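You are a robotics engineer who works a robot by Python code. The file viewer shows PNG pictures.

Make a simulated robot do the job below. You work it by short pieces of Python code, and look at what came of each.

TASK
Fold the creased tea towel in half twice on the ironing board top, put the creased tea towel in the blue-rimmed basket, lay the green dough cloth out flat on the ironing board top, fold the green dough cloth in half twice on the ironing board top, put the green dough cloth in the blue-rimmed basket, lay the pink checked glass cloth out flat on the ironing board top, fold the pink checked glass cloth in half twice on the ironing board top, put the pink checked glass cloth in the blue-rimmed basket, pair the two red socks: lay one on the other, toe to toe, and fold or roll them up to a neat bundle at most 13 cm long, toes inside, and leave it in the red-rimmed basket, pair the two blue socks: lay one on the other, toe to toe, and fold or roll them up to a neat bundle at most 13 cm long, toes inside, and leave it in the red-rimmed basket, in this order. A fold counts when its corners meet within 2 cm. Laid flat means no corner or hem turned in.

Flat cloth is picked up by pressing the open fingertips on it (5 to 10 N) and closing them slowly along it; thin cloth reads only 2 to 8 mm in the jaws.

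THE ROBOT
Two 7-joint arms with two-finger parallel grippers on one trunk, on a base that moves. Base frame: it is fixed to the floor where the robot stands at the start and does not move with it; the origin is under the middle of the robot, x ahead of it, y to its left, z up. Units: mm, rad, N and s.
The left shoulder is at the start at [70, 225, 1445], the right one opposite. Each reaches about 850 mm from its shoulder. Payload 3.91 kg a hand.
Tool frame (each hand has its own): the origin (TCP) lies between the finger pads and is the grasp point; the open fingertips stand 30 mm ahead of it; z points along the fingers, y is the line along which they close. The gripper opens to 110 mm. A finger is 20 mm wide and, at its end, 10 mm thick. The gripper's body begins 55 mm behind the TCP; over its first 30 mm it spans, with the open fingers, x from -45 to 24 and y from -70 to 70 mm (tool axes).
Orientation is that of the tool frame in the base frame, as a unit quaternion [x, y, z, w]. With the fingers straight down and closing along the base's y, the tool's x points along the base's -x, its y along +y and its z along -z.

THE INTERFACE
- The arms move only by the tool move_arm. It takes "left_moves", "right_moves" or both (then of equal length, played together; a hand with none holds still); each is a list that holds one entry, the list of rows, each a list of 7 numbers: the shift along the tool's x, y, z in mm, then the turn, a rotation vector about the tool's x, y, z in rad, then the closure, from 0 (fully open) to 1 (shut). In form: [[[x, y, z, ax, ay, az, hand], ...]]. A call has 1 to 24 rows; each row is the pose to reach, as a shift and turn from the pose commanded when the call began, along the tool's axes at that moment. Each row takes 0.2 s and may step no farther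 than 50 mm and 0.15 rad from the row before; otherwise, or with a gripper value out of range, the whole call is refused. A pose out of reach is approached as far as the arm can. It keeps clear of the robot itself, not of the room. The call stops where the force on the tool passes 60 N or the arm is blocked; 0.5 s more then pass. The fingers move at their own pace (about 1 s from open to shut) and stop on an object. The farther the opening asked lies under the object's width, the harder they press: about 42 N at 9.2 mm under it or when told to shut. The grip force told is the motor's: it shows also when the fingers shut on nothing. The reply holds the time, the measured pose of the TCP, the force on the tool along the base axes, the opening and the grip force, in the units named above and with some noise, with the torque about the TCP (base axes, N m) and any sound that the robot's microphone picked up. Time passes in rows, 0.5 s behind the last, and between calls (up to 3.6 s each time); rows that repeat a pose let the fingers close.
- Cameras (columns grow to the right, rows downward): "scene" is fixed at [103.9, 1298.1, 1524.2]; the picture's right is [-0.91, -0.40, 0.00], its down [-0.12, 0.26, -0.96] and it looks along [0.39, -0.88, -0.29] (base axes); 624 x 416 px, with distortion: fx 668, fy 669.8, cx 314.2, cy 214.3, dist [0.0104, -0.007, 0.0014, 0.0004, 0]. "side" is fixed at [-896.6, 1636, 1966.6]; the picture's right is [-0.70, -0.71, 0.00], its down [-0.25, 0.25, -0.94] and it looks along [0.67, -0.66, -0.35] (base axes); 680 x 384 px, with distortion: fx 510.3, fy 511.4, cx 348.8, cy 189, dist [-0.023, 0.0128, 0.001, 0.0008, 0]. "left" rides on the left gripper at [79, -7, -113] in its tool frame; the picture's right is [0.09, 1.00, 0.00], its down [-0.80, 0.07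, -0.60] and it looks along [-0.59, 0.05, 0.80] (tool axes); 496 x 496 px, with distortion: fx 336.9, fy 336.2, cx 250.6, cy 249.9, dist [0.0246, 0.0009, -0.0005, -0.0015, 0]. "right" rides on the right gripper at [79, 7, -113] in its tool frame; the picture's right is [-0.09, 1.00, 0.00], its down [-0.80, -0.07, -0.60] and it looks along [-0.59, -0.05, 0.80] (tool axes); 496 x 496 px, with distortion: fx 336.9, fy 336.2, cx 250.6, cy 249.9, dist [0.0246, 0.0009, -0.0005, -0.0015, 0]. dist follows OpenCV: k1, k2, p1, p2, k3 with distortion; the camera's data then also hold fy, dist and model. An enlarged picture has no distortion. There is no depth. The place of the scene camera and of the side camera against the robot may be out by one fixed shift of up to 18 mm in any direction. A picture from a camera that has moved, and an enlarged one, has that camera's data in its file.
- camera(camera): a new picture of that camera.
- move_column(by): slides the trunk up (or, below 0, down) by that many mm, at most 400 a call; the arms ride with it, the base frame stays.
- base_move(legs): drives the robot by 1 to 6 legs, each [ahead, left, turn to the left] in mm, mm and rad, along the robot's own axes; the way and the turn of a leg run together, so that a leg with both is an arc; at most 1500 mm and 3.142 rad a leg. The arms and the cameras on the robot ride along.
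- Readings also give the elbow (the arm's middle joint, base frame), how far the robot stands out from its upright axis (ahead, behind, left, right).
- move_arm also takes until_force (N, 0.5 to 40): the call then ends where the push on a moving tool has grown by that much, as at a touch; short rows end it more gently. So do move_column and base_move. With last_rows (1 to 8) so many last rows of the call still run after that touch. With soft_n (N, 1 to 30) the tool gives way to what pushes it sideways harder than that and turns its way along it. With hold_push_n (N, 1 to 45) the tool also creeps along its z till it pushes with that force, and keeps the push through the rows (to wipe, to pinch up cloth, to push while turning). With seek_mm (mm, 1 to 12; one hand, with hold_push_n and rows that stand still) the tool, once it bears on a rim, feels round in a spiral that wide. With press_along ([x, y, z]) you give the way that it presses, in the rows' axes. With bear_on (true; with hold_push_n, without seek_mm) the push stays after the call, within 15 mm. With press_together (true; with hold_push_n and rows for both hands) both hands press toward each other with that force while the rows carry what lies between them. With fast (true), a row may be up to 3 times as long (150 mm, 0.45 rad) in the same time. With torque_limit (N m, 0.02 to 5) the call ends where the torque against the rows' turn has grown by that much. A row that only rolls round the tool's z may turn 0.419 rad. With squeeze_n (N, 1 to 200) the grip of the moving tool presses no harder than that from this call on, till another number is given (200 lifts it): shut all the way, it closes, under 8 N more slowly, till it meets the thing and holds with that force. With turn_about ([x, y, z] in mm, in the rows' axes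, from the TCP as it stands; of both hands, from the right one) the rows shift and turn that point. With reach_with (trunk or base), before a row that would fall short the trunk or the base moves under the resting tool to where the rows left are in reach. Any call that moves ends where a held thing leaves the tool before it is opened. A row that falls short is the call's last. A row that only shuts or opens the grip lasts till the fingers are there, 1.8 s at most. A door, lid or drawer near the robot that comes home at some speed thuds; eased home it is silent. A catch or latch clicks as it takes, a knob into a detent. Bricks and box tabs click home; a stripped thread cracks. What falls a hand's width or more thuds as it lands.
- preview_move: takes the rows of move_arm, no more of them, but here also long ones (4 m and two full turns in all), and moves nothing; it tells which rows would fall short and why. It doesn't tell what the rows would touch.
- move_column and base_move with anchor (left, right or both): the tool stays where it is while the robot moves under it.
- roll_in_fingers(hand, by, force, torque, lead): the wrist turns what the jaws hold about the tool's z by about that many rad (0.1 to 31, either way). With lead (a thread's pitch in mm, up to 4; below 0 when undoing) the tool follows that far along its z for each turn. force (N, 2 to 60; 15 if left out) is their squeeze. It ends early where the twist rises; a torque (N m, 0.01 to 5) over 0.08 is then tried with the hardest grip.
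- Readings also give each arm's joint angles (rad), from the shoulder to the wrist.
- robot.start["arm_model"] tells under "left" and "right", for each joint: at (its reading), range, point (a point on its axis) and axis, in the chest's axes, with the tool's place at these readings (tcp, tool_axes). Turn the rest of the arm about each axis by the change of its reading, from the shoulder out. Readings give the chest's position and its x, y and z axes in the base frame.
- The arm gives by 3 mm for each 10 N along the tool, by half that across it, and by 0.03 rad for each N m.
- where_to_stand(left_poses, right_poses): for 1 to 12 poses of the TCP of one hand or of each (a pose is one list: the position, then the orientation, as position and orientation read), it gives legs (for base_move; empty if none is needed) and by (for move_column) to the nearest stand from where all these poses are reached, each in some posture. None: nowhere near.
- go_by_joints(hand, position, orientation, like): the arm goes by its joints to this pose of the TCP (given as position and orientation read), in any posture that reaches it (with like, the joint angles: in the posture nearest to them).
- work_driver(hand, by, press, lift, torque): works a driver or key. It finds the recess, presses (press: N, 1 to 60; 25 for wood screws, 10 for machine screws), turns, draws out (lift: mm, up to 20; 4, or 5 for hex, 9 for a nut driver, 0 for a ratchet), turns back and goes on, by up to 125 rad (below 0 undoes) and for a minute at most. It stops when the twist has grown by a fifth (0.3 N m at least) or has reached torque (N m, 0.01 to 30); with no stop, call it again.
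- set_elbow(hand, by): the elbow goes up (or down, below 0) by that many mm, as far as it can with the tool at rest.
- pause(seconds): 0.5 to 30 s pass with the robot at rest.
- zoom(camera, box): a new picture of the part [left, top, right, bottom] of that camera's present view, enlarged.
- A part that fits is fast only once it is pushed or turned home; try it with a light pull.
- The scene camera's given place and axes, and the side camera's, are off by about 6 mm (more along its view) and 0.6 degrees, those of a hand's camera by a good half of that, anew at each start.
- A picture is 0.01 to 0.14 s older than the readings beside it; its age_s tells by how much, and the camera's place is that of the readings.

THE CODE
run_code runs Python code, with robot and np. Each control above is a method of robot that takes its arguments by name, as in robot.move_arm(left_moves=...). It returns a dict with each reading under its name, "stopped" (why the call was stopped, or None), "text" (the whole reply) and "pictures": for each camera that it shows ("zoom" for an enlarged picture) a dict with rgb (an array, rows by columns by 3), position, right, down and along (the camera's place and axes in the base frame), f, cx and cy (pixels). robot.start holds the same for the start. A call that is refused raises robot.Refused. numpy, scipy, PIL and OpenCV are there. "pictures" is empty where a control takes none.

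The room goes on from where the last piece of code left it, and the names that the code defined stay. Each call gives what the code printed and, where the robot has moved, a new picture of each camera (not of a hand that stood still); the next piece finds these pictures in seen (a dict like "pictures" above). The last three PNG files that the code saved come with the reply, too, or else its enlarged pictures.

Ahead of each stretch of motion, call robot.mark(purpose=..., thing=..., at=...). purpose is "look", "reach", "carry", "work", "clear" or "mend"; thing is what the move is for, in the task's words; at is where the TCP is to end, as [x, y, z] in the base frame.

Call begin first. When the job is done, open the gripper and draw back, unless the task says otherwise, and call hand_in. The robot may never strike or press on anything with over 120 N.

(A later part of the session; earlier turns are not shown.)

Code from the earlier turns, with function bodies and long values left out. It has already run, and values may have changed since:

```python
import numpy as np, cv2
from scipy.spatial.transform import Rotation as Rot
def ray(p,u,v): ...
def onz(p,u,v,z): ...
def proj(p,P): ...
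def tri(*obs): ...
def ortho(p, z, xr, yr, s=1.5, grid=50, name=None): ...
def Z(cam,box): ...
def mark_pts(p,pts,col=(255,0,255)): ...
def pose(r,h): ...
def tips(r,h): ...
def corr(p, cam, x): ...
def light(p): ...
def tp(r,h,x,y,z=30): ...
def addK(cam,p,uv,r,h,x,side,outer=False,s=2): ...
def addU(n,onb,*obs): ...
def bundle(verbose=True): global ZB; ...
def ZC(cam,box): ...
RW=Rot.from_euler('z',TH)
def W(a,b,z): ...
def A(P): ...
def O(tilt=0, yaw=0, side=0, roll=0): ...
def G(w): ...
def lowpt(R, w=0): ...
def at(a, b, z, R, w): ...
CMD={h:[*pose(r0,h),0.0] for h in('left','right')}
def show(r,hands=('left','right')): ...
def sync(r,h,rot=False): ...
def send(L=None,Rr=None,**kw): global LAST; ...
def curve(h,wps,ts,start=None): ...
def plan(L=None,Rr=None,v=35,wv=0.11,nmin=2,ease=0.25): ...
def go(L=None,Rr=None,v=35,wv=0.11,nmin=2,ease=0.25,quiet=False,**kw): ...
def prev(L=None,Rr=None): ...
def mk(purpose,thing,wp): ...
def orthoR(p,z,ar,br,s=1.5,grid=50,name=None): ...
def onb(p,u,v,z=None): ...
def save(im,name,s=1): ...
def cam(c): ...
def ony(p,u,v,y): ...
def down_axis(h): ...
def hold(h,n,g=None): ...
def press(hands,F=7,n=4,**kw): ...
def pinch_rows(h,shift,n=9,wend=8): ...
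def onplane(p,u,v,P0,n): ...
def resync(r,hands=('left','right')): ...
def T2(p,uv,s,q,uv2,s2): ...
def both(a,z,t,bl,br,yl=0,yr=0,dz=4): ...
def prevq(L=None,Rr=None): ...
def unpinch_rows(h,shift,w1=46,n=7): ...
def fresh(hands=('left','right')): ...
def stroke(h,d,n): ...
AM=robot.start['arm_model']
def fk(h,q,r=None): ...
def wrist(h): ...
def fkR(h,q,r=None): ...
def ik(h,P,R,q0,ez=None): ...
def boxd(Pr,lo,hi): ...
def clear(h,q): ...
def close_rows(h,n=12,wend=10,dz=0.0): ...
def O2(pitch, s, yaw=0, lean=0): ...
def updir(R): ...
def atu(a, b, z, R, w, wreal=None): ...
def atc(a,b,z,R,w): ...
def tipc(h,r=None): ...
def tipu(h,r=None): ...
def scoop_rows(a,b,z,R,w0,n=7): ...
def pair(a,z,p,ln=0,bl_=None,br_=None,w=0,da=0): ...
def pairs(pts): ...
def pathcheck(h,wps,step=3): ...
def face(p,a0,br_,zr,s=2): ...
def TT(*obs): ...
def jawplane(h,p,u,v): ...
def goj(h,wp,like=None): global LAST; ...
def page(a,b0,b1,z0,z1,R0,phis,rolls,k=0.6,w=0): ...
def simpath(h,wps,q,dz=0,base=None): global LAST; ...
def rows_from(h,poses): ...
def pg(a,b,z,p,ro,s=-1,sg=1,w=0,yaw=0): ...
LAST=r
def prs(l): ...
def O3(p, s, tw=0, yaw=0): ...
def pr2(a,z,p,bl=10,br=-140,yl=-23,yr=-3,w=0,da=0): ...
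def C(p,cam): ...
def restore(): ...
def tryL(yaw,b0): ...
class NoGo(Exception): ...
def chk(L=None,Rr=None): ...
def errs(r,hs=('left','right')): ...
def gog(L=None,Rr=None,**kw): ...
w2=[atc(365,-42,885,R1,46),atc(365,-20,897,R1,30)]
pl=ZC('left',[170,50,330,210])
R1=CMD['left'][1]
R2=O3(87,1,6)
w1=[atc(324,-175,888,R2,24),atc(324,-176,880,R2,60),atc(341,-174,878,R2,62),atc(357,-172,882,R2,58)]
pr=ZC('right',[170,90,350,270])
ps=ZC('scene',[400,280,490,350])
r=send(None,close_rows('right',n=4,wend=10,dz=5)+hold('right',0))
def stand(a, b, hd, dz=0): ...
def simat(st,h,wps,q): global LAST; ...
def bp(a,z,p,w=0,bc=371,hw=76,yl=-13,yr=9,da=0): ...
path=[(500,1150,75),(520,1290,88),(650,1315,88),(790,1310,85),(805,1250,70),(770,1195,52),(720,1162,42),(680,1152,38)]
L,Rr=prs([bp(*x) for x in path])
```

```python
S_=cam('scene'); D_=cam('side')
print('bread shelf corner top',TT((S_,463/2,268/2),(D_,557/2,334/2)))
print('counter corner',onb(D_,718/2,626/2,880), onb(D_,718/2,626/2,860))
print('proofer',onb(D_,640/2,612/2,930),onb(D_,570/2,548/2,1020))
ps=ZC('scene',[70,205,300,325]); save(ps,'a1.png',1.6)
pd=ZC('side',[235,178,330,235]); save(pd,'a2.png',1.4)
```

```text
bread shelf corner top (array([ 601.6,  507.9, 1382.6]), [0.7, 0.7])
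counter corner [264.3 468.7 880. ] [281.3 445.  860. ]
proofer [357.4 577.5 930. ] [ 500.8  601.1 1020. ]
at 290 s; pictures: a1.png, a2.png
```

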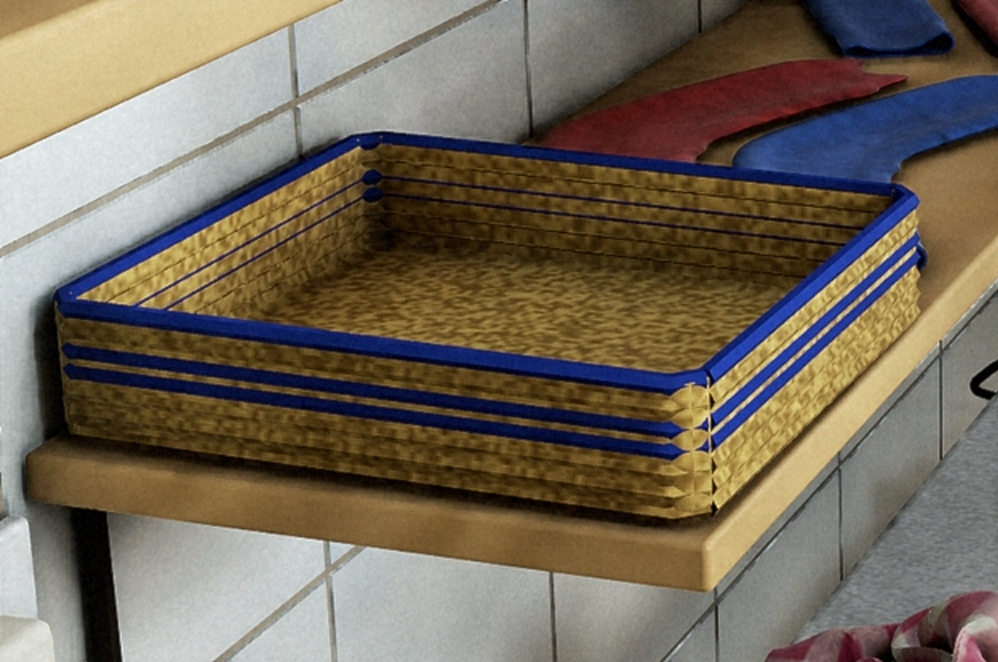

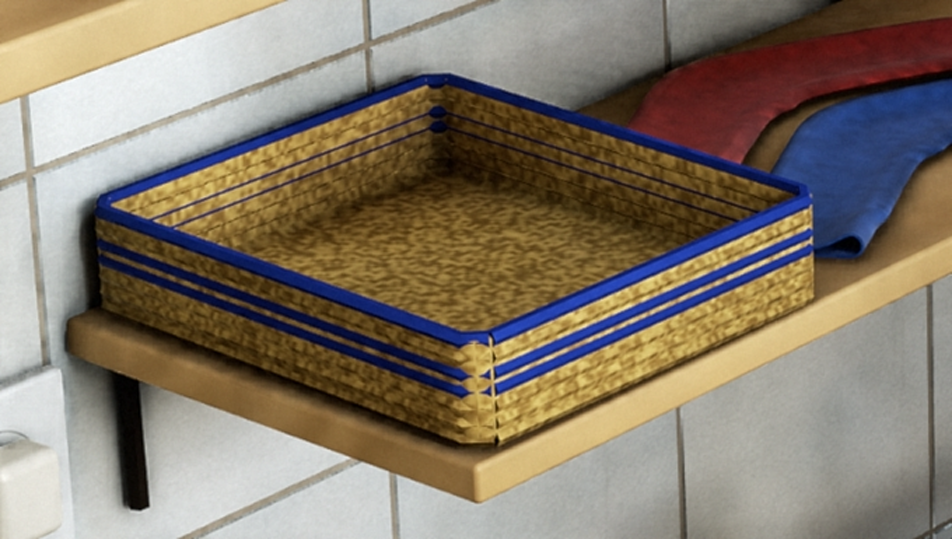

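```python
BB=dict(a0=620,a1=856,b0=271,b1=471,z=1183)
def walls(B,t=6): return [((B['a0'],B['b0'],1132),(B['a0']+t,B['b1'],B['z'])),((B['a1']-t,B['b0'],1132),(B['a1'],B['b1'],B['z'])),((B['a0'],B['b0'],1132),(B['a1'],B['b0']+t,B['z'])),((B['a0'],B['b1']-t,1132),(B['a1'],B['b1'],B['z']))]
OBS={'shelf':[((611,-700,1115),(870,495,1132))],'cup':[((505,-505,1424),(870,396,2100))],'bread':[((600,506,1360),(870,1400,1385))],'bb':walls(BB),'wall':[((868,-900,0),(900,1400,2500))],'board':[((372,-700,849),(745,330,879.5))]}
def handpts(tcp,M,w):
    S=[]
    for x in(-45,-10,24):
        for y in(-70,-35,0,35,70):
            for z in(-55,-85): S.append(((x,y,z),0))
    for sy in(-1,1):
        for x in(-10,10):
            for y,z in((0,30),(10,30),(10,5),(15,3),(15,-25),(15,-54)): S.append(((x,sy*(w/2+y),z),0))
    S+=[((0,0,-120),38),((88,0,-122),20),((60,0,-122),15),((-30,10,-100),17),((-30,-10,-100),17),((0,45,-80),24),((0,-45,-80),24)]
    return [(tcp+M@np.array(v,float),rr) for v,rr in S]
def clear2(h,q,w=0):
    pts,axs,tcp,M=fkR(h,q); S=[]
    S+=[(pts[4]+axs[4]*k_,42) for k_ in(-22,0,22)]+[(pts[5]+axs[5]*k_,38) for k_ in(-8,8)]
    S+=[(pts[3]+(pts[4]-pts[3])*k_,42) for k_ in np.linspace(0,1,7)]+[(pts[3],65)]
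    S+=handpts(tcp,M,w)
    Pr=RW.inv().apply(np.array([s[0] for s in S])); rr=np.array([s[1] for s in S])
    return {k_:int(round(min(float((boxd(Pr,lo,hi)-rr).min()) for lo,hi in v))) for k_,v in OBS.items()}
def simat(st,h,wps,q=None,lim=45,pr_=True):
    global LAST
    keep=LAST; q=np.array(LAST[h+'_joint angles'] if q is None else q); LAST=st or LAST; out=[]
    try:
        for P,R,g in wps:
            q,e=ik(h,P,R,np.array(q)); pts=fkR(h,q)[0]
            c={k_:v for k_,v in clear2(h,q,110*(1-g)).items() if v<lim}
            if pr_: print('  ',h[0],round(e,1),q.round(2).tolist(),'el',A(pts[3]).round().tolist(),'wr',A(pts[5]).round().tolist(),c)
    finally: LAST=keep
    return q
def bp(a,z,p,w=0,bc=369,hw=70,yl=-2,yr=7,da=0): return atc(a,bc+hw,z,O3(p,-1,yl),w),atc(a+da,bc-hw,z,O3(p,1,yr),w)
path=[(500,1150,75),(540,1280,86),(650,1295,88),(780,1292,87),(808,1247,76),(778,1210,58),(738,1183,45),(707,1165,40),(684,1153,37)]
L,Rr=prs([bp(*x) for x in path])
st=stand(-40,310,0)
simat(st,'left',L); simat(st,'right',Rr)
print(onplane(D_,490/2,527/2,W(868,0,0),W(1,0,0)), A(onplane(D_,490/2,527/2,W(868,0,0),W(1,0,0))))
```

```text
l 0.0 [-0.19, 0.35, -0.57, 2.09, 0.6, -0.5, -1.5] el [-9.0, 626.0, 1161.0] wr [288.0, 447.0, 1207.0] {}
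   l 0.0 [0.01, 0.3, -0.54, 2.17, 0.6, -0.59, -1.59] el [46.0, 614.0, 1156.0] wr [321.0, 447.0, 1295.0] {}
   l 0.0 [0.3, 0.21, -0.45, 1.82, 0.39, -0.55, -1.44] el [132.0, 586.0, 1168.0] wr [430.0, 447.0, 1303.0] {}
   l 0.0 [0.67, 0.08, -0.4, 1.24, 0.23, -0.4, -1.34] el [226.0, 549.0, 1221.0] wr [560.0, 447.0, 1304.0] {'bread': 39, 'bb': 43}
   l 0.0 [0.78, 0.03, -0.36, 1.04, 0.14, -0.5, -1.32] el [250.0, 536.0, 1245.0] wr [595.0, 447.0, 1300.0] {'bread': 40, 'bb': 16}
   l 0.0 [0.78, 0.01, -0.28, 1.1, 0.04, -0.86, -1.32] el [251.0, 530.0, 1245.0] wr [592.0, 447.0, 1327.0] {'bread': 23, 'bb': 12}
   l 0.0 [0.75, -0.02, -0.22, 1.17, -0.01, -1.13, -1.33] el [245.0, 523.0, 1239.0] wr [583.0, 447.0, 1339.0] {'shelf': 44, 'bread': 20, 'bb': 10}
   l 0.0 [0.68, -0.02, -0.21, 1.26, -0.03, -1.24, -1.33] el [231.0, 523.0, 1224.0] wr [566.0, 447.0, 1334.0] {'shelf': 26, 'bread': 28, 'bb': 15}
   l 0.0 [0.63, -0.02, -0.2, 1.33, -0.03, -1.31, -1.33] el [218.0, 523.0, 1214.0] wr [552.0, 447.0, 1329.0] {'shelf': 15, 'bread': 38, 'bb': 14}
   r 0.0 [0.03, 0.2, -0.9, 1.92, 0.81, -0.52, -1.58] el [47.0, 38.0, 1148.0] wr [289.0, 272.0, 1206.0] {}
   r 0.0 [0.21, 0.14, -0.86, 2.0, 0.82, -0.57, -1.71] el [99.0, 55.0, 1155.0] wr [322.0, 272.0, 1295.0] {}
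   r 0.0 [0.43, 0.06, -0.7, 1.66, 0.55, -0.53, -1.5] el [165.0, 79.0, 1179.0] wr [432.0, 272.0, 1303.0] {}
   r 0.0 [0.77, -0.08, -0.56, 1.06, 0.33, -0.36, -1.32] el [245.0, 119.0, 1243.0] wr [562.0, 272.0, 1303.0] {'bb': 44}
   r 0.0 [0.89, -0.14, -0.49, 0.83, 0.22, -0.43, -1.28] el [265.0, 135.0, 1272.0] wr [596.0, 272.0, 1300.0] {'bb': 17}
   r 0.0 [0.87, -0.17, -0.4, 0.91, 0.13, -0.8, -1.29] el [263.0, 140.0, 1270.0] wr [593.0, 272.0, 1326.0] {'bb': 12}
   r 0.0 [0.83, -0.19, -0.34, 0.99, 0.09, -1.06, -1.3] el [255.0, 145.0, 1262.0] wr [584.0, 272.0, 1337.0] {'shelf': 43, 'cup': 44, 'bb': 10}
   r 0.0 [0.76, -0.18, -0.34, 1.09, 0.09, -1.17, -1.3] el [241.0, 144.0, 1245.0] wr [567.0, 272.0, 1332.0] {'shelf': 26, 'bb': 9}
   r 0.0 [0.7, -0.18, -0.35, 1.17, 0.09, -1.24, -1.3] el [230.0, 143.0, 1233.0] wr [553.0, 272.0, 1327.0] {'shelf': 14, 'bb': 6}
[790.85263082 593.52339251 882.12103749] [868.         473.5967706  882.12103749]
at 290 s; pictures: none, as the robot has not moved
```

```python
def resyncall(r):
    global LAST
    LAST=r
    for h in('left','right'): CMD[h][0],CMD[h][1]=pose(r,h)
def where():
    x,y,h0=LAST['robot x, y, heading']; return A([x,y,0])[:2].round(1),round(float(np.degrees(h0-RW.magnitude())),2)
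def drive(a,b,hd=0,**kw):
    x,y,h0=LAST['robot x, y, heading']; t=np.radians(hd)+RW.magnitude()-h0
    d=Rot.from_euler('z',-(h0+t/2)).apply(W(a,b,0)-[x,y,0])
    r=robot.base_move(legs=[[float(d[0]),float(d[1]),float(t)]],**kw); resyncall(r); print('base',where(),r['stopped']); return r
def column(by,**kw):
    r=robot.move_column(by=float(by),**kw); resyncall(r); print('chest',r['chest position'],r['stopped']); return r
L,Rr=prs([(atc(385,-20,930,O3(82,-1,-15),0),atc(380,-170,930,O3(82,1,6),0)),(atc(440,-15,1020,O3(76,-1,-14),0),atc(440,-160,1020,O3(76,1,5),0)),(atc(500,0,1120,O3(78,-1,-10,-4),0),atc(490,-141,1120,O3(78,1,7,-4),0))])
mk('carry','creased tea towel',bp(684,1153,37)[0])
r=gog(L,Rr,v=35)
r=drive(-40,310,0); show(r)
ps=ZC('scene',[200,120,460,330]); save(ps,'a1.png',1.5)
```

```text
left tip [ 498.7    2.5 1121. ] err [-1.4  2.3  1. ] 0.009 w 4.2 gf 42.0 F [-1.7 -0.4  0.6] elb [  30.  292. 1171.] q [-0.25  0.43 -0.69  2.07  0.6  -0.31 -1.42]
right tip [ 489.6 -142.3 1121.5] err [-0.4 -1.4  1.4] 0.007 w 5.1 gf 41.7 F [-1.  -1.3 -1.4] elb [  21. -385. 1166.] q [-0.06  0.44 -0.94  2.    0.82 -0.38 -1.42]
t 292.8 stopped None chest z 1444.3 []
base (array([-41.3, 308.9]), -0.31) None
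left tip [ 464.7  397.  1120.8] err [0. 0. 0.] 0.0 w 4.2 gf 41.7 F [-0.9  2.4 -0.2] elb [ -27.  646. 1171.] q [-0.25  0.42 -0.69  2.06  0.6  -0.31 -1.42]
right tip [ 468.   251.9 1120.7] err [0. 0. 0.] 0.0 w 5.1 gf 42.5 F [-0.6 -0.2 -2.5] elb [  22.  -28. 1166.] q [-0.06  0.44 -0.94  2.    0.82 -0.38 -1.42]
t 295.4 stopped None chest z 1444.3 []
at 296 s; pictures: scene, right, left, side, a1.png
```

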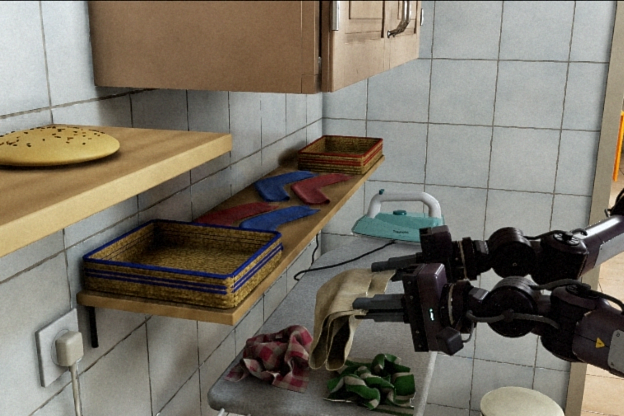

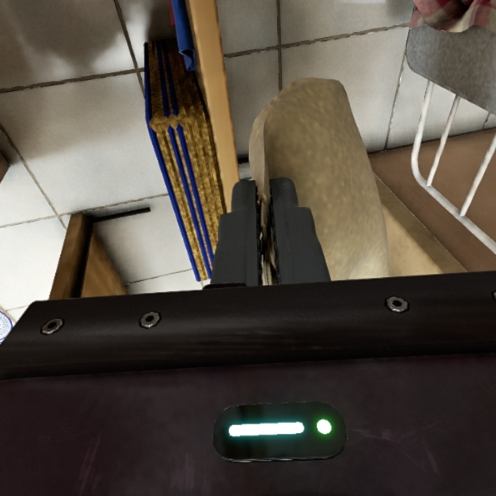

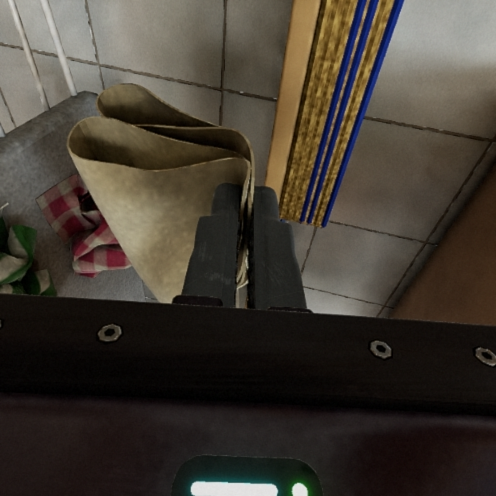

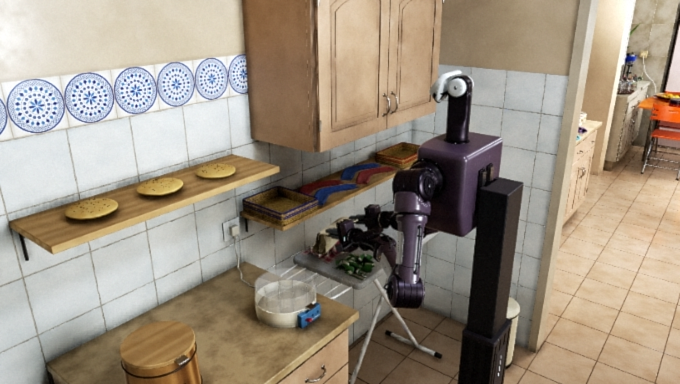

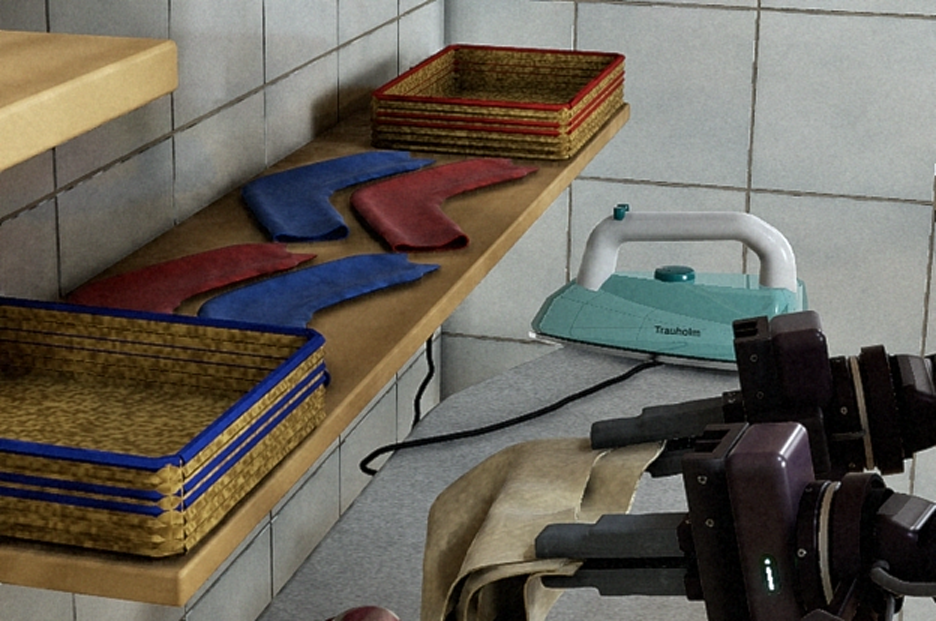

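```python
ps=ZC('scene',[290,240,450,380])
pts=[]
for h in('left','right'):
    P,R=pose(LAST,h)
    for x in(-10,10):
        for y in(-12,12): pts.append(P+R.apply([x,y,30]))
save(mark_pts(ps,np.array(pts)),'a1.png',1.6)
pl=cam('left')
rim=np.array([W(BB[a],BB[b],1182) for a in('a0','a1') for b in('b0','b1')]+[W(612,490,1132),W(612,490,1115)])
save(mark_pts(pl,rim),'a2.png',2)
pr=cam('right'); save(mark_pts(pr,rim),'a3.png',2)
```

```text
at 296 s; pictures: a1.png, a2.png, a3.png
```

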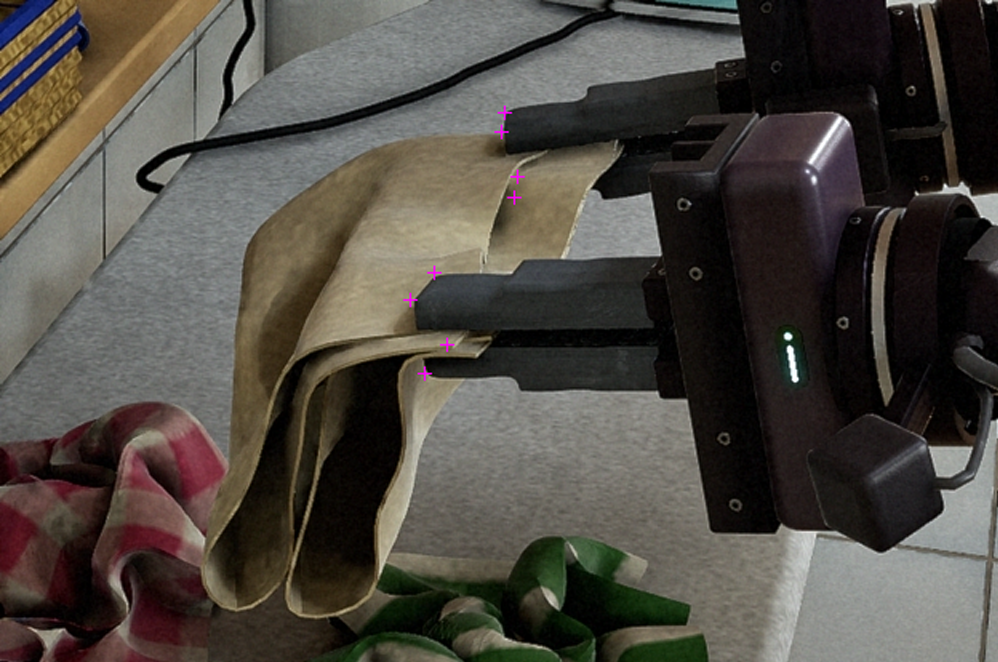

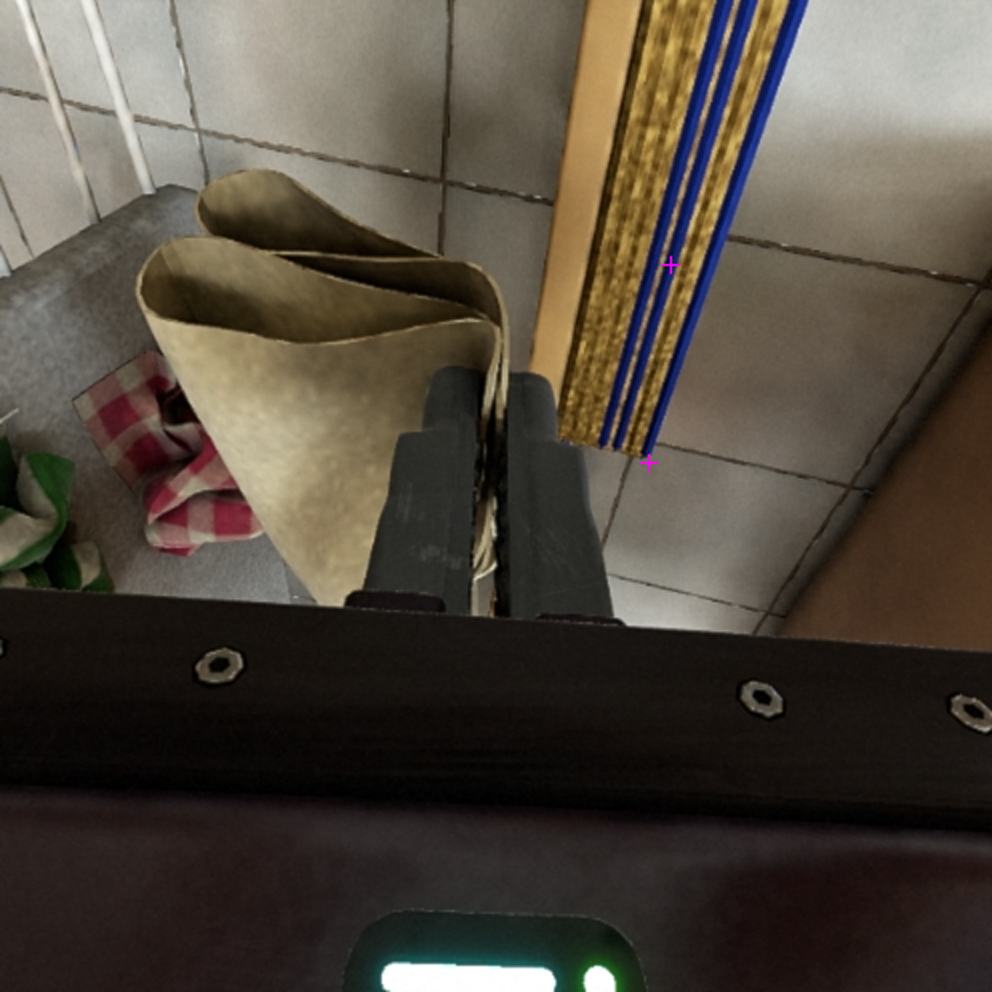

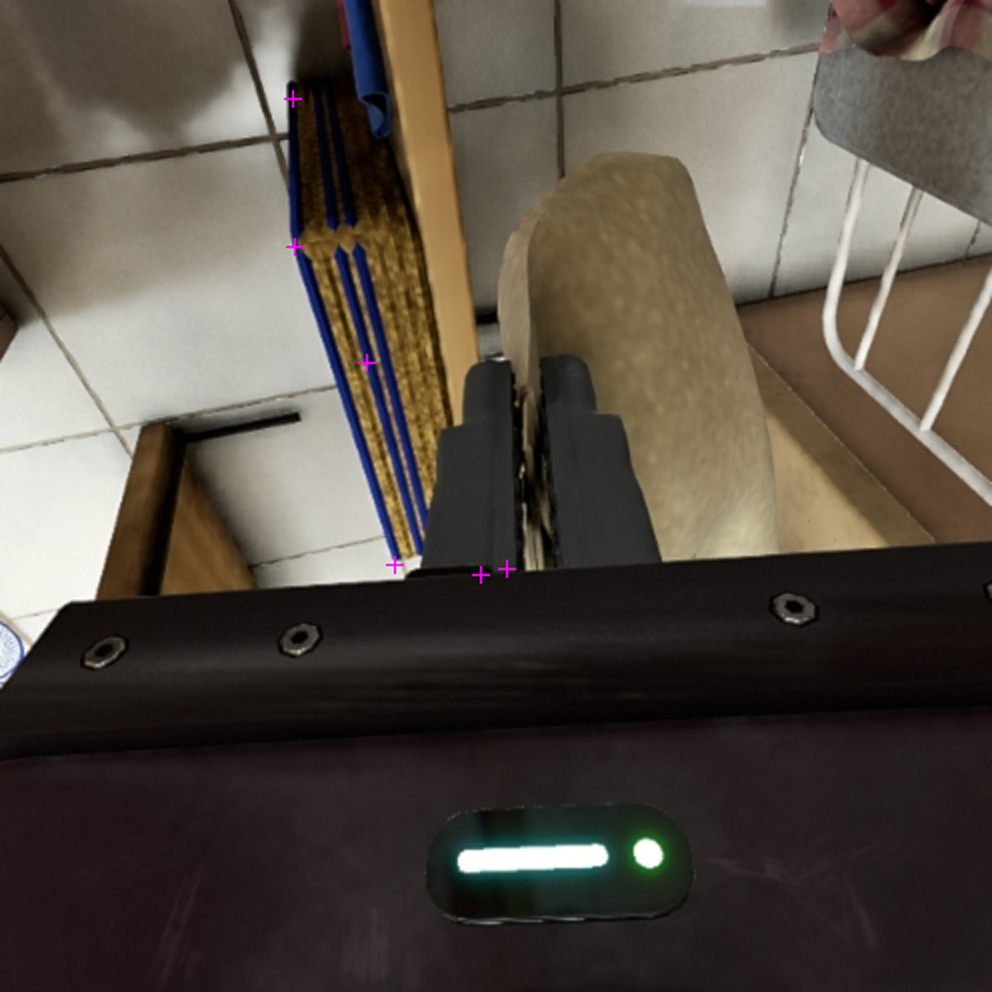

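```python
print(TT((ps,228/1.6,609/1.6),(pl,210/2,185/2)),TT((ps,318/1.6,617/1.6),(pl,145/2,265/2)),tipc('left'),tipc('right'))
print(TT((ps,203/1.6,570/1.6),(pl,250/2,170/2)))
```

```text
(array([ 522.9,  413.5, 1023.7]), [0.6, 0.6]) (array([ 497.3,  399.2, 1016.5]), [0.1, 0.1]) [ 464.7  397.  1120.8] [ 468.   251.9 1120.7]
(array([ 529.6,  416.7, 1035.4]), [1.7, 1.7])
at 296 s; pictures: none, as the robot has not moved
```

```python
path=[(480,1205,82),(525,1288,87),(630,1297,88),(735,1292,87),(770,1252,76),(757,1212,58),(730,1184,45),(704,1166,40),(686,1155,37)]
pp=[bp(*x) for x in path]; pp[0]=bp(480,1205,82,bc=348,hw=71,yl=-7)
L,Rr=prs(pp)
simat(None,'left',L); simat(None,'right',Rr)
chk(L,Rr)
r=gog(L[:4],Rr[:4],v=35)
ps=ZC('scene',[70,130,330,330]); save(ps,'a1.png',1.5)
```

```text
l 0.0 [-0.2, 0.45, -0.63, 2.22, 0.6, -0.45, -1.48] el [-12.0, 651.0, 1172.0] wr [264.0, 446.0, 1236.0] {}
   l 0.0 [-0.0, 0.36, -0.58, 2.22, 0.65, -0.59, -1.59] el [41.0, 626.0, 1161.0] wr [305.0, 447.0, 1300.0] {}
   l 0.0 [0.27, 0.26, -0.49, 1.89, 0.43, -0.58, -1.42] el [120.0, 599.0, 1168.0] wr [410.0, 447.0, 1305.0] {}
   l 0.0 [0.54, 0.15, -0.44, 1.46, 0.28, -0.48, -1.33] el [195.0, 568.0, 1200.0] wr [515.0, 447.0, 1304.0] {'bread': 39, 'bb': 44}
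   l 0.0 [0.66, 0.09, -0.39, 1.27, 0.16, -0.59, -1.3] el [223.0, 551.0, 1220.0] wr [557.0, 447.0, 1305.0] {'bread': 41, 'bb': 21}
   l 0.0 [0.71, 0.04, -0.3, 1.22, 0.03, -0.92, -1.3] el [235.0, 536.0, 1230.0] wr [571.0, 447.0, 1329.0] {'bread': 28, 'bb': 14}
   l 0.0 [0.72, -0.01, -0.22, 1.21, -0.03, -1.15, -1.32] el [239.0, 524.0, 1234.0] wr [575.0, 447.0, 1340.0] {'bread': 22, 'bb': 11}
   l 0.0 [0.68, -0.02, -0.21, 1.27, -0.05, -1.25, -1.32] el [228.0, 522.0, 1223.0] wr [563.0, 447.0, 1335.0] {'shelf': 27, 'bread': 29, 'bb': 15}
   l 0.0 [0.64, -0.02, -0.2, 1.32, -0.05, -1.31, -1.32] el [220.0, 521.0, 1216.0] wr [554.0, 447.0, 1331.0] {'shelf': 17, 'bread': 36, 'bb': 15}
   r 0.0 [0.03, 0.31, -0.96, 2.08, 0.91, -0.47, -1.64] el [47.0, 6.0, 1154.0] wr [264.0, 250.0, 1235.0] {}
   r 0.0 [0.22, 0.17, -0.92, 2.04, 0.9, -0.57, -1.74] el [102.0, 47.0, 1155.0] wr [307.0, 272.0, 1299.0] {}
   r 0.0 [0.41, 0.09, -0.75, 1.73, 0.62, -0.56, -1.52] el [160.0, 68.0, 1175.0] wr [412.0, 272.0, 1305.0] {}
   r 0.0 [0.65, -0.02, -0.62, 1.3, 0.4, -0.46, -1.36] el [219.0, 98.0, 1215.0] wr [517.0, 272.0, 1303.0] {'bb': 44}
   r 0.0 [0.75, -0.09, -0.54, 1.1, 0.28, -0.55, -1.31] el [242.0, 117.0, 1239.0] wr [558.0, 272.0, 1305.0] {'bb': 22}
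   r 0.0 [0.79, -0.15, -0.42, 1.05, 0.16, -0.86, -1.32] el [249.0, 133.0, 1250.0] wr [572.0, 272.0, 1328.0] {'bb': 14}
   r 0.0 [0.8, -0.19, -0.35, 1.05, 0.12, -1.08, -1.33] el [250.0, 143.0, 1254.0] wr [576.0, 272.0, 1338.0] {'shelf': 44, 'bb': 11}
   r 0.0 [0.75, -0.19, -0.34, 1.11, 0.12, -1.18, -1.33] el [240.0, 143.0, 1243.0] wr [564.0, 272.0, 1333.0] {'shelf': 27, 'bb': 9}
   r 0.0 [0.71, -0.19, -0.35, 1.16, 0.12, -1.25, -1.33] el [232.0, 143.0, 1235.0] wr [555.0, 272.0, 1329.0] {'shelf': 16, 'bb': 8}
left tip [ 734.9  442.9 1291.9] err [-0.1  3.8 -0.2] 0.009 w 4.2 gf 41.9 F [-2.3  1.6  0.9] elb [ 193.  577. 1198.] q [ 0.53  0.17 -0.46  1.5   0.3  -0.5  -1.31]
right tip [ 735.   301.  1292.1] err [-0.   2.1  0. ] 0.007 w 5.1 gf 41.7 F [ 0.2 -0.2 -0.2] elb [ 218.   97. 1212.] q [ 0.64  0.   -0.64  1.35  0.42 -0.47 -1.36]
t 299.5 stopped None chest z 1444.3 []
at 300 s; pictures: scene, right, left, side, a1.png
```

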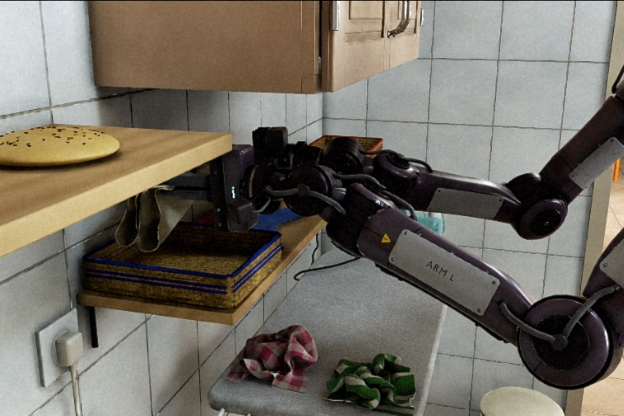

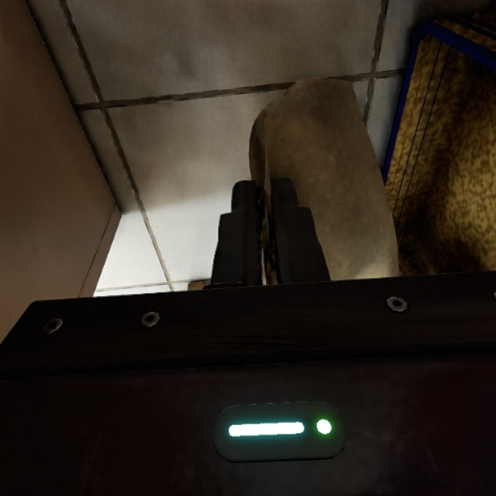

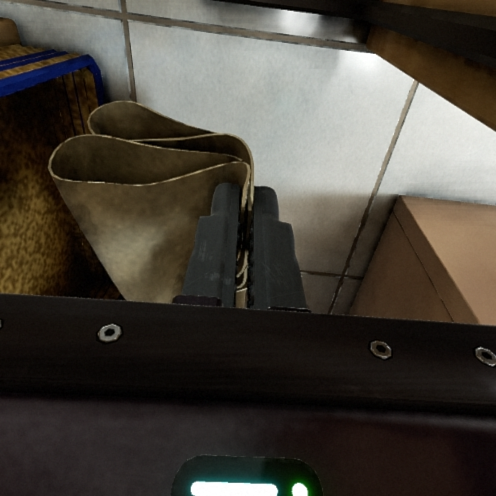

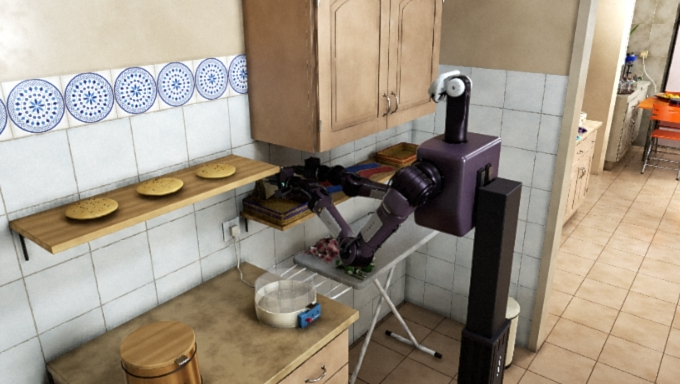

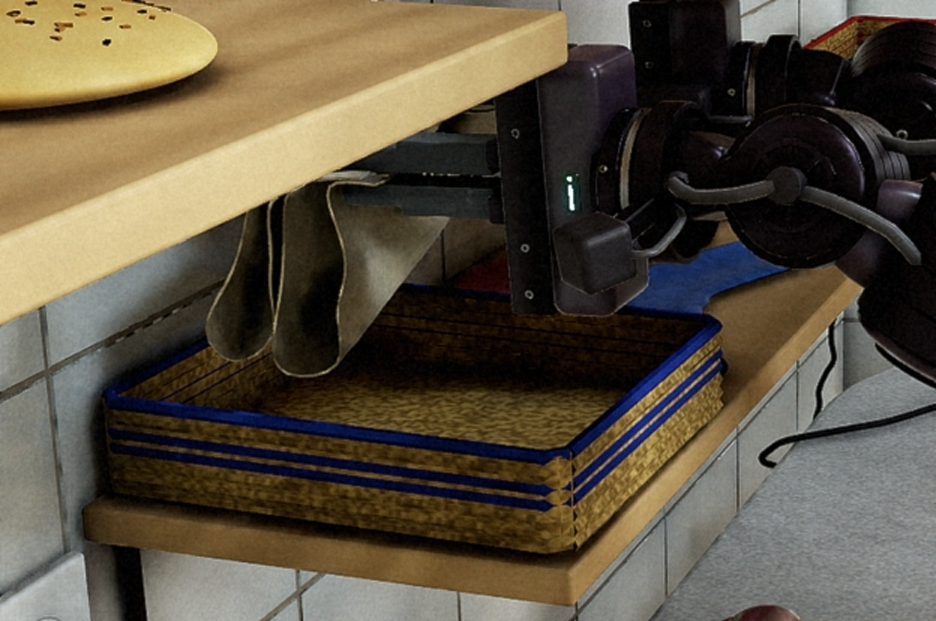

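```python
fresh()
L,Rr=prs([bp(*x,bc=366) for x in path[4:]])
r=gog(L,Rr,v=20)
ps=ZC('scene',[70,170,310,330]); save(ps,'a1.png',1.5)
pd=ZC('side',[235,165,330,235]); save(pd,'a2.png',1.4)
```

```text
left tip [ 686.2  436.  1158.6] err [-0.2  0.1  3.3] 0.018 w 4.2 gf 41.9 F [1.3 0.1 7.5] elb [ 218.  530. 1212.] q [ 0.62  0.   -0.23  1.37 -0.1  -1.32 -1.24]
right tip [ 686.7  286.3 1154.3] err [-0.2  0.2  0.2] 0.006 w 5.1 gf 41.7 F [-1.1  1.9  0.5] elb [ 229.  136. 1228.] q [ 0.69 -0.15 -0.36  1.23  0.05 -1.27 -1.25]
t 302.7 stopped None chest z 1444.4 []
at 303 s; pictures: scene, right, left, side, a1.png, a2.png
```

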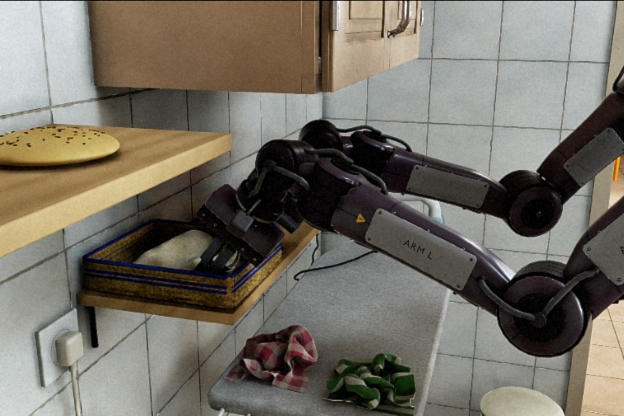

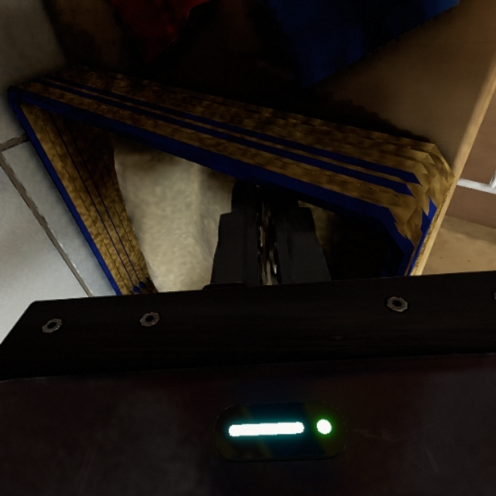

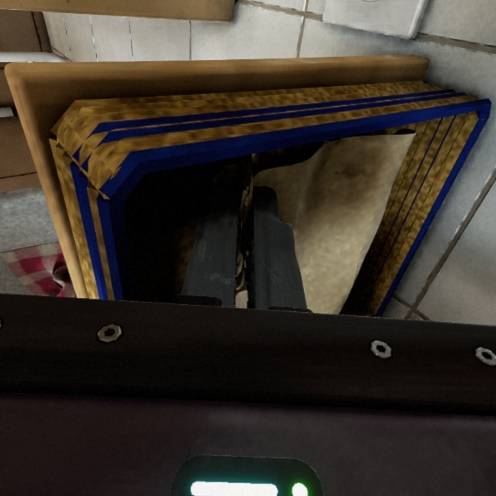

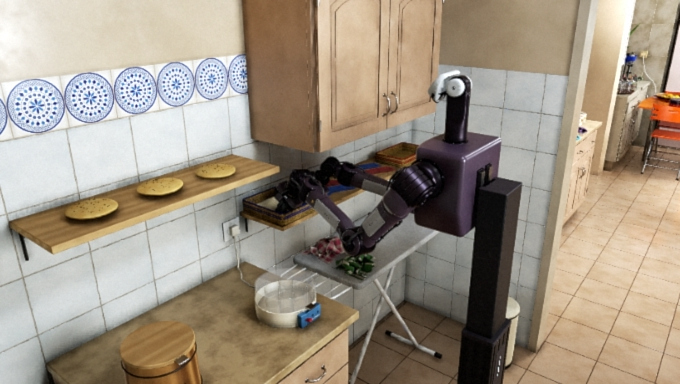

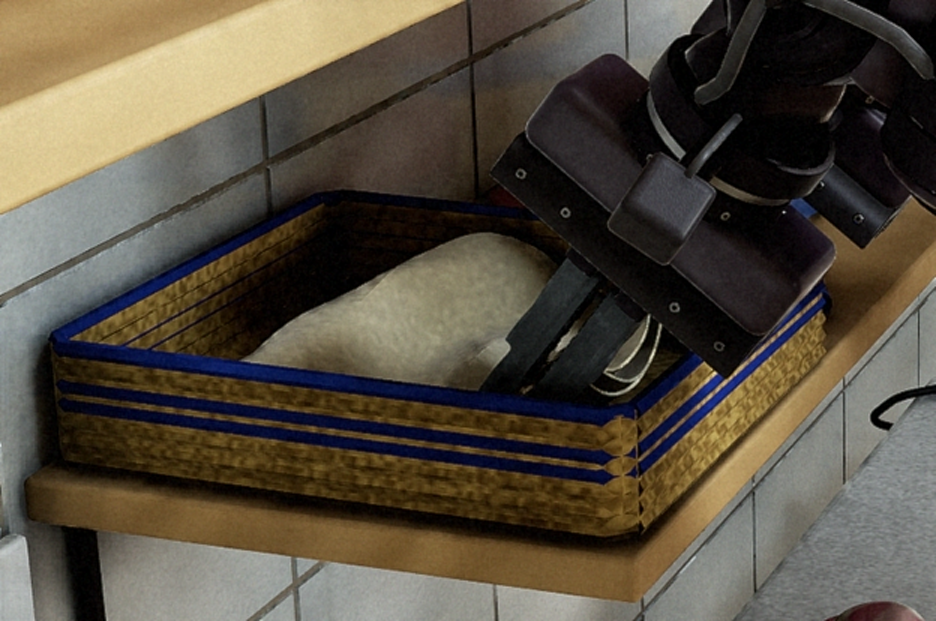

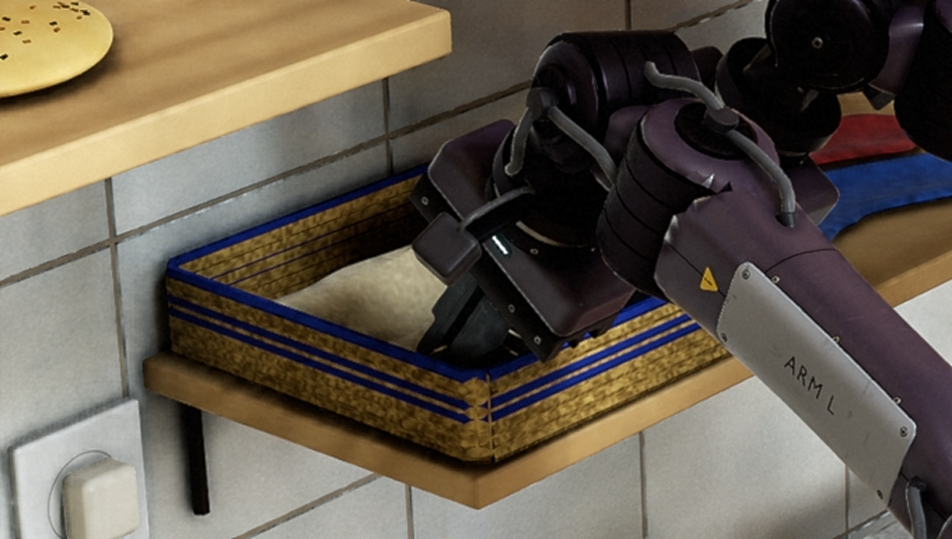

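```python
fresh()
out=[(684,1164,37,12),(683,1168,37,22),(668,1188,39,22),(655,1212,49,22),(625,1238,63,24),(550,1240,72,30)]
L,Rr=prs([bp(a,z,p,w,bc=366) for a,z,p,w in out])
simat(None,'left',L); simat(None,'right',Rr)
chk(L,Rr)
mk('clear','creased tea towel',L[-1])
r=send([L[0],L[1],L[1]],[Rr[0],Rr[1],Rr[1]])
r=gog(L[2:],Rr[2:],v=22)
ps=ZC('scene',[70,190,310,330]); save(ps,'a1.png',1.5)
pd=ZC('side',[235,175,330,235]); save(pd,'a2.png',1.4)
```

```text
l 0.0 [0.64, -0.01, -0.22, 1.35, -0.11, -1.34, -1.24] el [224.0, 528.0, 1216.0] wr [552.0, 444.0, 1340.0] {'shelf': 22, 'bread': 36, 'bb': 15}
   l 0.0 [0.65, -0.01, -0.22, 1.36, -0.11, -1.35, -1.24] el [224.0, 528.0, 1217.0] wr [551.0, 444.0, 1344.0] {'shelf': 23, 'bread': 36, 'bb': 13}
   l 0.0 [0.6, 0.0, -0.23, 1.48, -0.11, -1.39, -1.24] el [215.0, 532.0, 1208.0] wr [530.0, 444.0, 1359.0] {'shelf': 43, 'cup': 40, 'bread': 42, 'bb': 11}
   l 0.0 [0.5, 0.1, -0.31, 1.66, -0.05, -1.28, -1.2] el [189.0, 558.0, 1192.0] wr [489.0, 444.0, 1356.0] {'cup': 44, 'bb': 20}
   l 0.0 [0.38, 0.29, -0.48, 1.88, 0.18, -1.09, -1.19] el [153.0, 612.0, 1182.0] wr [429.0, 444.0, 1338.0] {'bb': 36}
   l 0.0 [0.2, 0.46, -0.68, 2.13, 0.63, -0.93, -1.39] el [97.0, 657.0, 1178.0] wr [341.0, 444.0, 1308.0] {}
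   r 0.0 [0.7, -0.16, -0.35, 1.22, 0.04, -1.28, -1.26] el [234.0, 138.0, 1231.0] wr [553.0, 269.0, 1338.0] {'shelf': 21, 'bb': 6}
   r 0.0 [0.7, -0.16, -0.35, 1.23, 0.04, -1.29, -1.26] el [234.0, 138.0, 1232.0] wr [552.0, 269.0, 1342.0] {'shelf': 22, 'cup': 43, 'bb': 6}
   r 0.0 [0.66, -0.13, -0.38, 1.35, 0.06, -1.34, -1.25] el [226.0, 131.0, 1222.0] wr [531.0, 269.0, 1358.0] {'shelf': 42, 'cup': 27, 'bb': 9}
   r 0.0 [0.59, -0.02, -0.51, 1.53, 0.14, -1.25, -1.22] el [209.0, 102.0, 1204.0] wr [490.0, 269.0, 1355.0] {'cup': 30, 'bb': 15}
   r 0.0 [0.52, 0.17, -0.74, 1.74, 0.38, -1.09, -1.22] el [191.0, 48.0, 1194.0] wr [430.0, 269.0, 1337.0] {'bb': 35}
   r 0.0 [0.44, 0.31, -1.01, 1.97, 0.88, -0.95, -1.46] el [161.0, 11.0, 1185.0] wr [342.0, 269.0, 1307.0] {}
left tip [ 549.5  434.  1237.4] err [-0.5 -1.9 -2.7] 0.004 w 30.1 gf 0.0 F [-1.9 -0.2  2.6] elb [ 110.  683. 1198.] q [ 0.27  0.56 -0.78  2.13  0.66 -0.95 -1.28]
right tip [ 548.6  296.7 1241. ] err [-1.3  0.7  1.1] 0.008 w 30.1 gf 0.0 F [-1.  -2.1 -0.7] elb [ 188.  -17. 1213.] q [ 0.58  0.41 -1.16  1.98  0.91 -1.03 -1.32]
t 308.2 stopped None chest z 1444.8 []
at 308 s; pictures: scene, right, left, side, a1.png, a2.png
```

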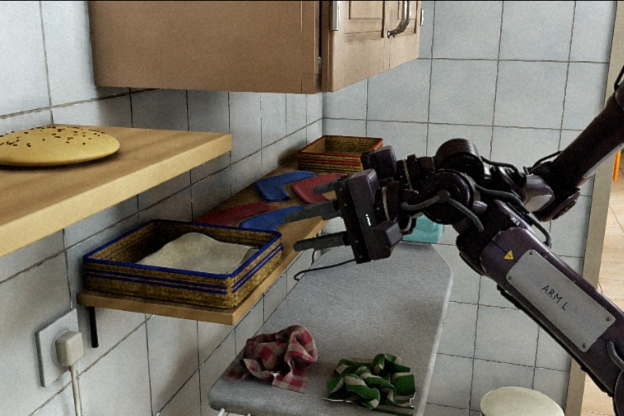

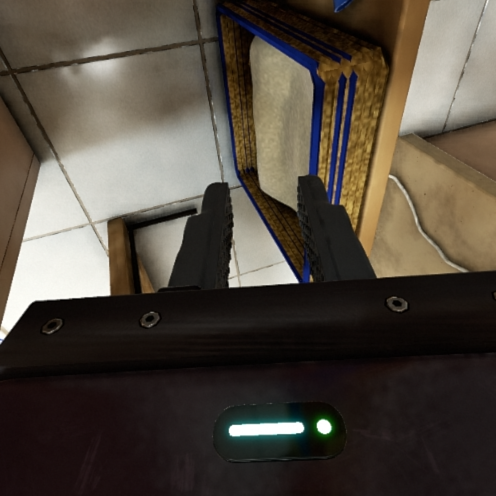

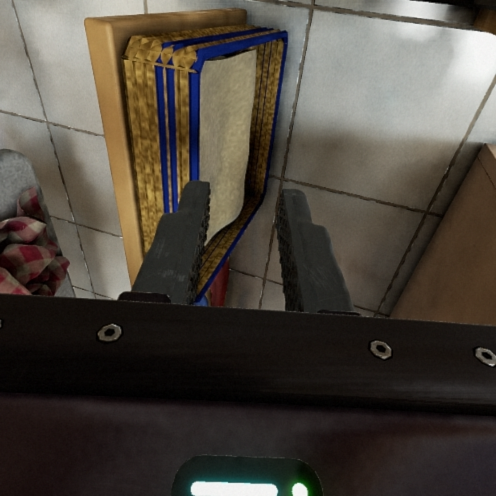

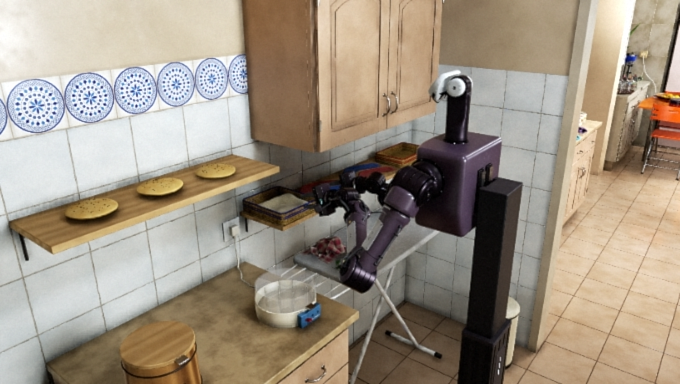

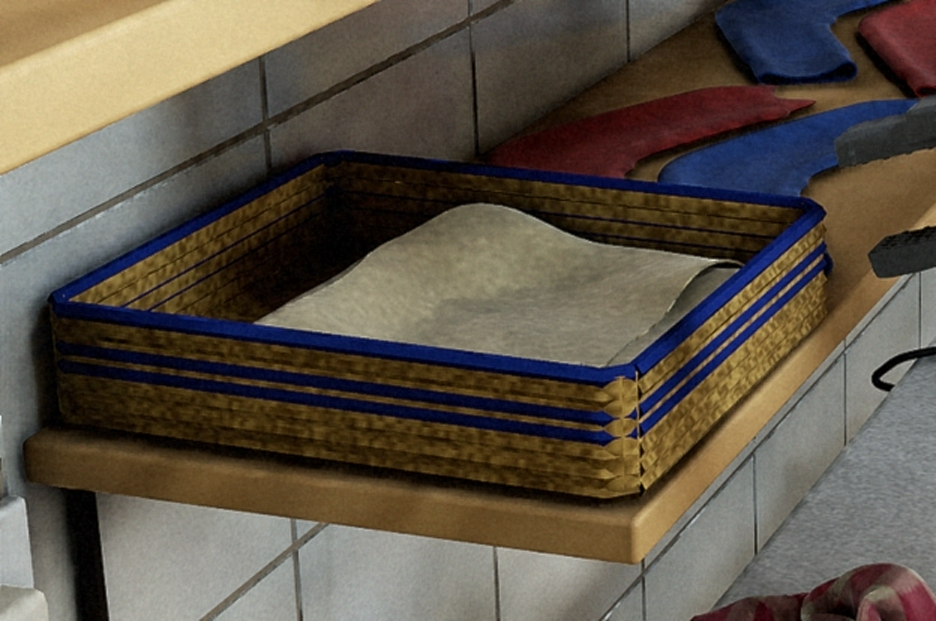

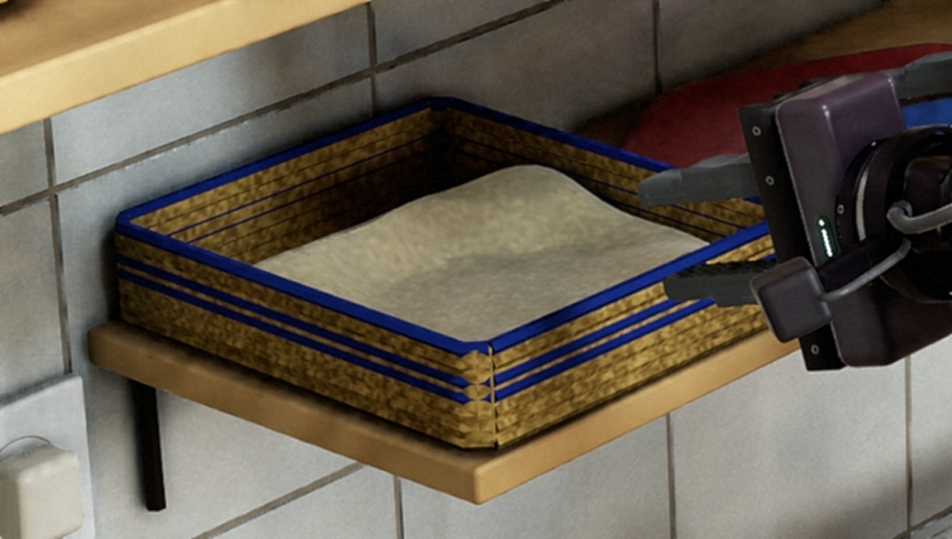

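```python
GS=ZC('scene',[316,345,422,416]); save(GS,'a1.png',2)
PS_=ZC('scene',[218,318,326,398]); save(PS_,'a2.png',2)
for n in ['Z1','Z2','Z3','Za','Zb','Zc','Zd','Ze','Zf','Zg','Zh','Zi','Zj','Zk','Zl','S0']:
    v=globals()[n]
    if isinstance(v,dict) and 'rgb' in v: print(n,A(v['position']).round(),round(v['f']),A(onz(v,v['rgb'].shape[1]/2,v['rgb'].shape[0]/2,900)).round())
```

```text
Z1 [ 290. 1270. 1524.] 1490 [599.  40. 900.]
Z2 [ 290. 1270. 1524.] 1227 [1047. -502.  900.]
Z3 [-652. 1748. 1967.] 1034 [ 725. -126.  900.]
Za [ 290. 1270. 1524.] 1542 [ 621. -248.  900.]
Zb [ 290. 1270. 1524.] 3969 [461. 223. 900.]
Zc [ 290. 1270. 1524.] 3268 [676. 199. 900.]
Zd [ 290. 1270. 1524.] 3965 [576.  29. 900.]
Ze [-652. 1748. 1967.] 3042 [631. -97. 900.]
Zf [ 290. 1270. 1524.] 3955 [ 468. -715.  900.]
Zg [ 290. 1270. 1524.] 3960 [ 426. -204.  900.]
Zh [-652. 1748. 1967.] 3039 [501. 235. 900.]
Zi [ 284. 1266. 1521.] 2644 [ 686. -138.  900.]
Zj [-655. 1752. 1964.] 2666 [ 542. -127.  900.]
Zk [-655. 1752. 1964.] 1090 [ 1475. -1148.   900.]
Zl [ 451.  183. 1113.] 1197 [554. 259. 900.]
at 308 s; pictures: a1.png, a2.png
```

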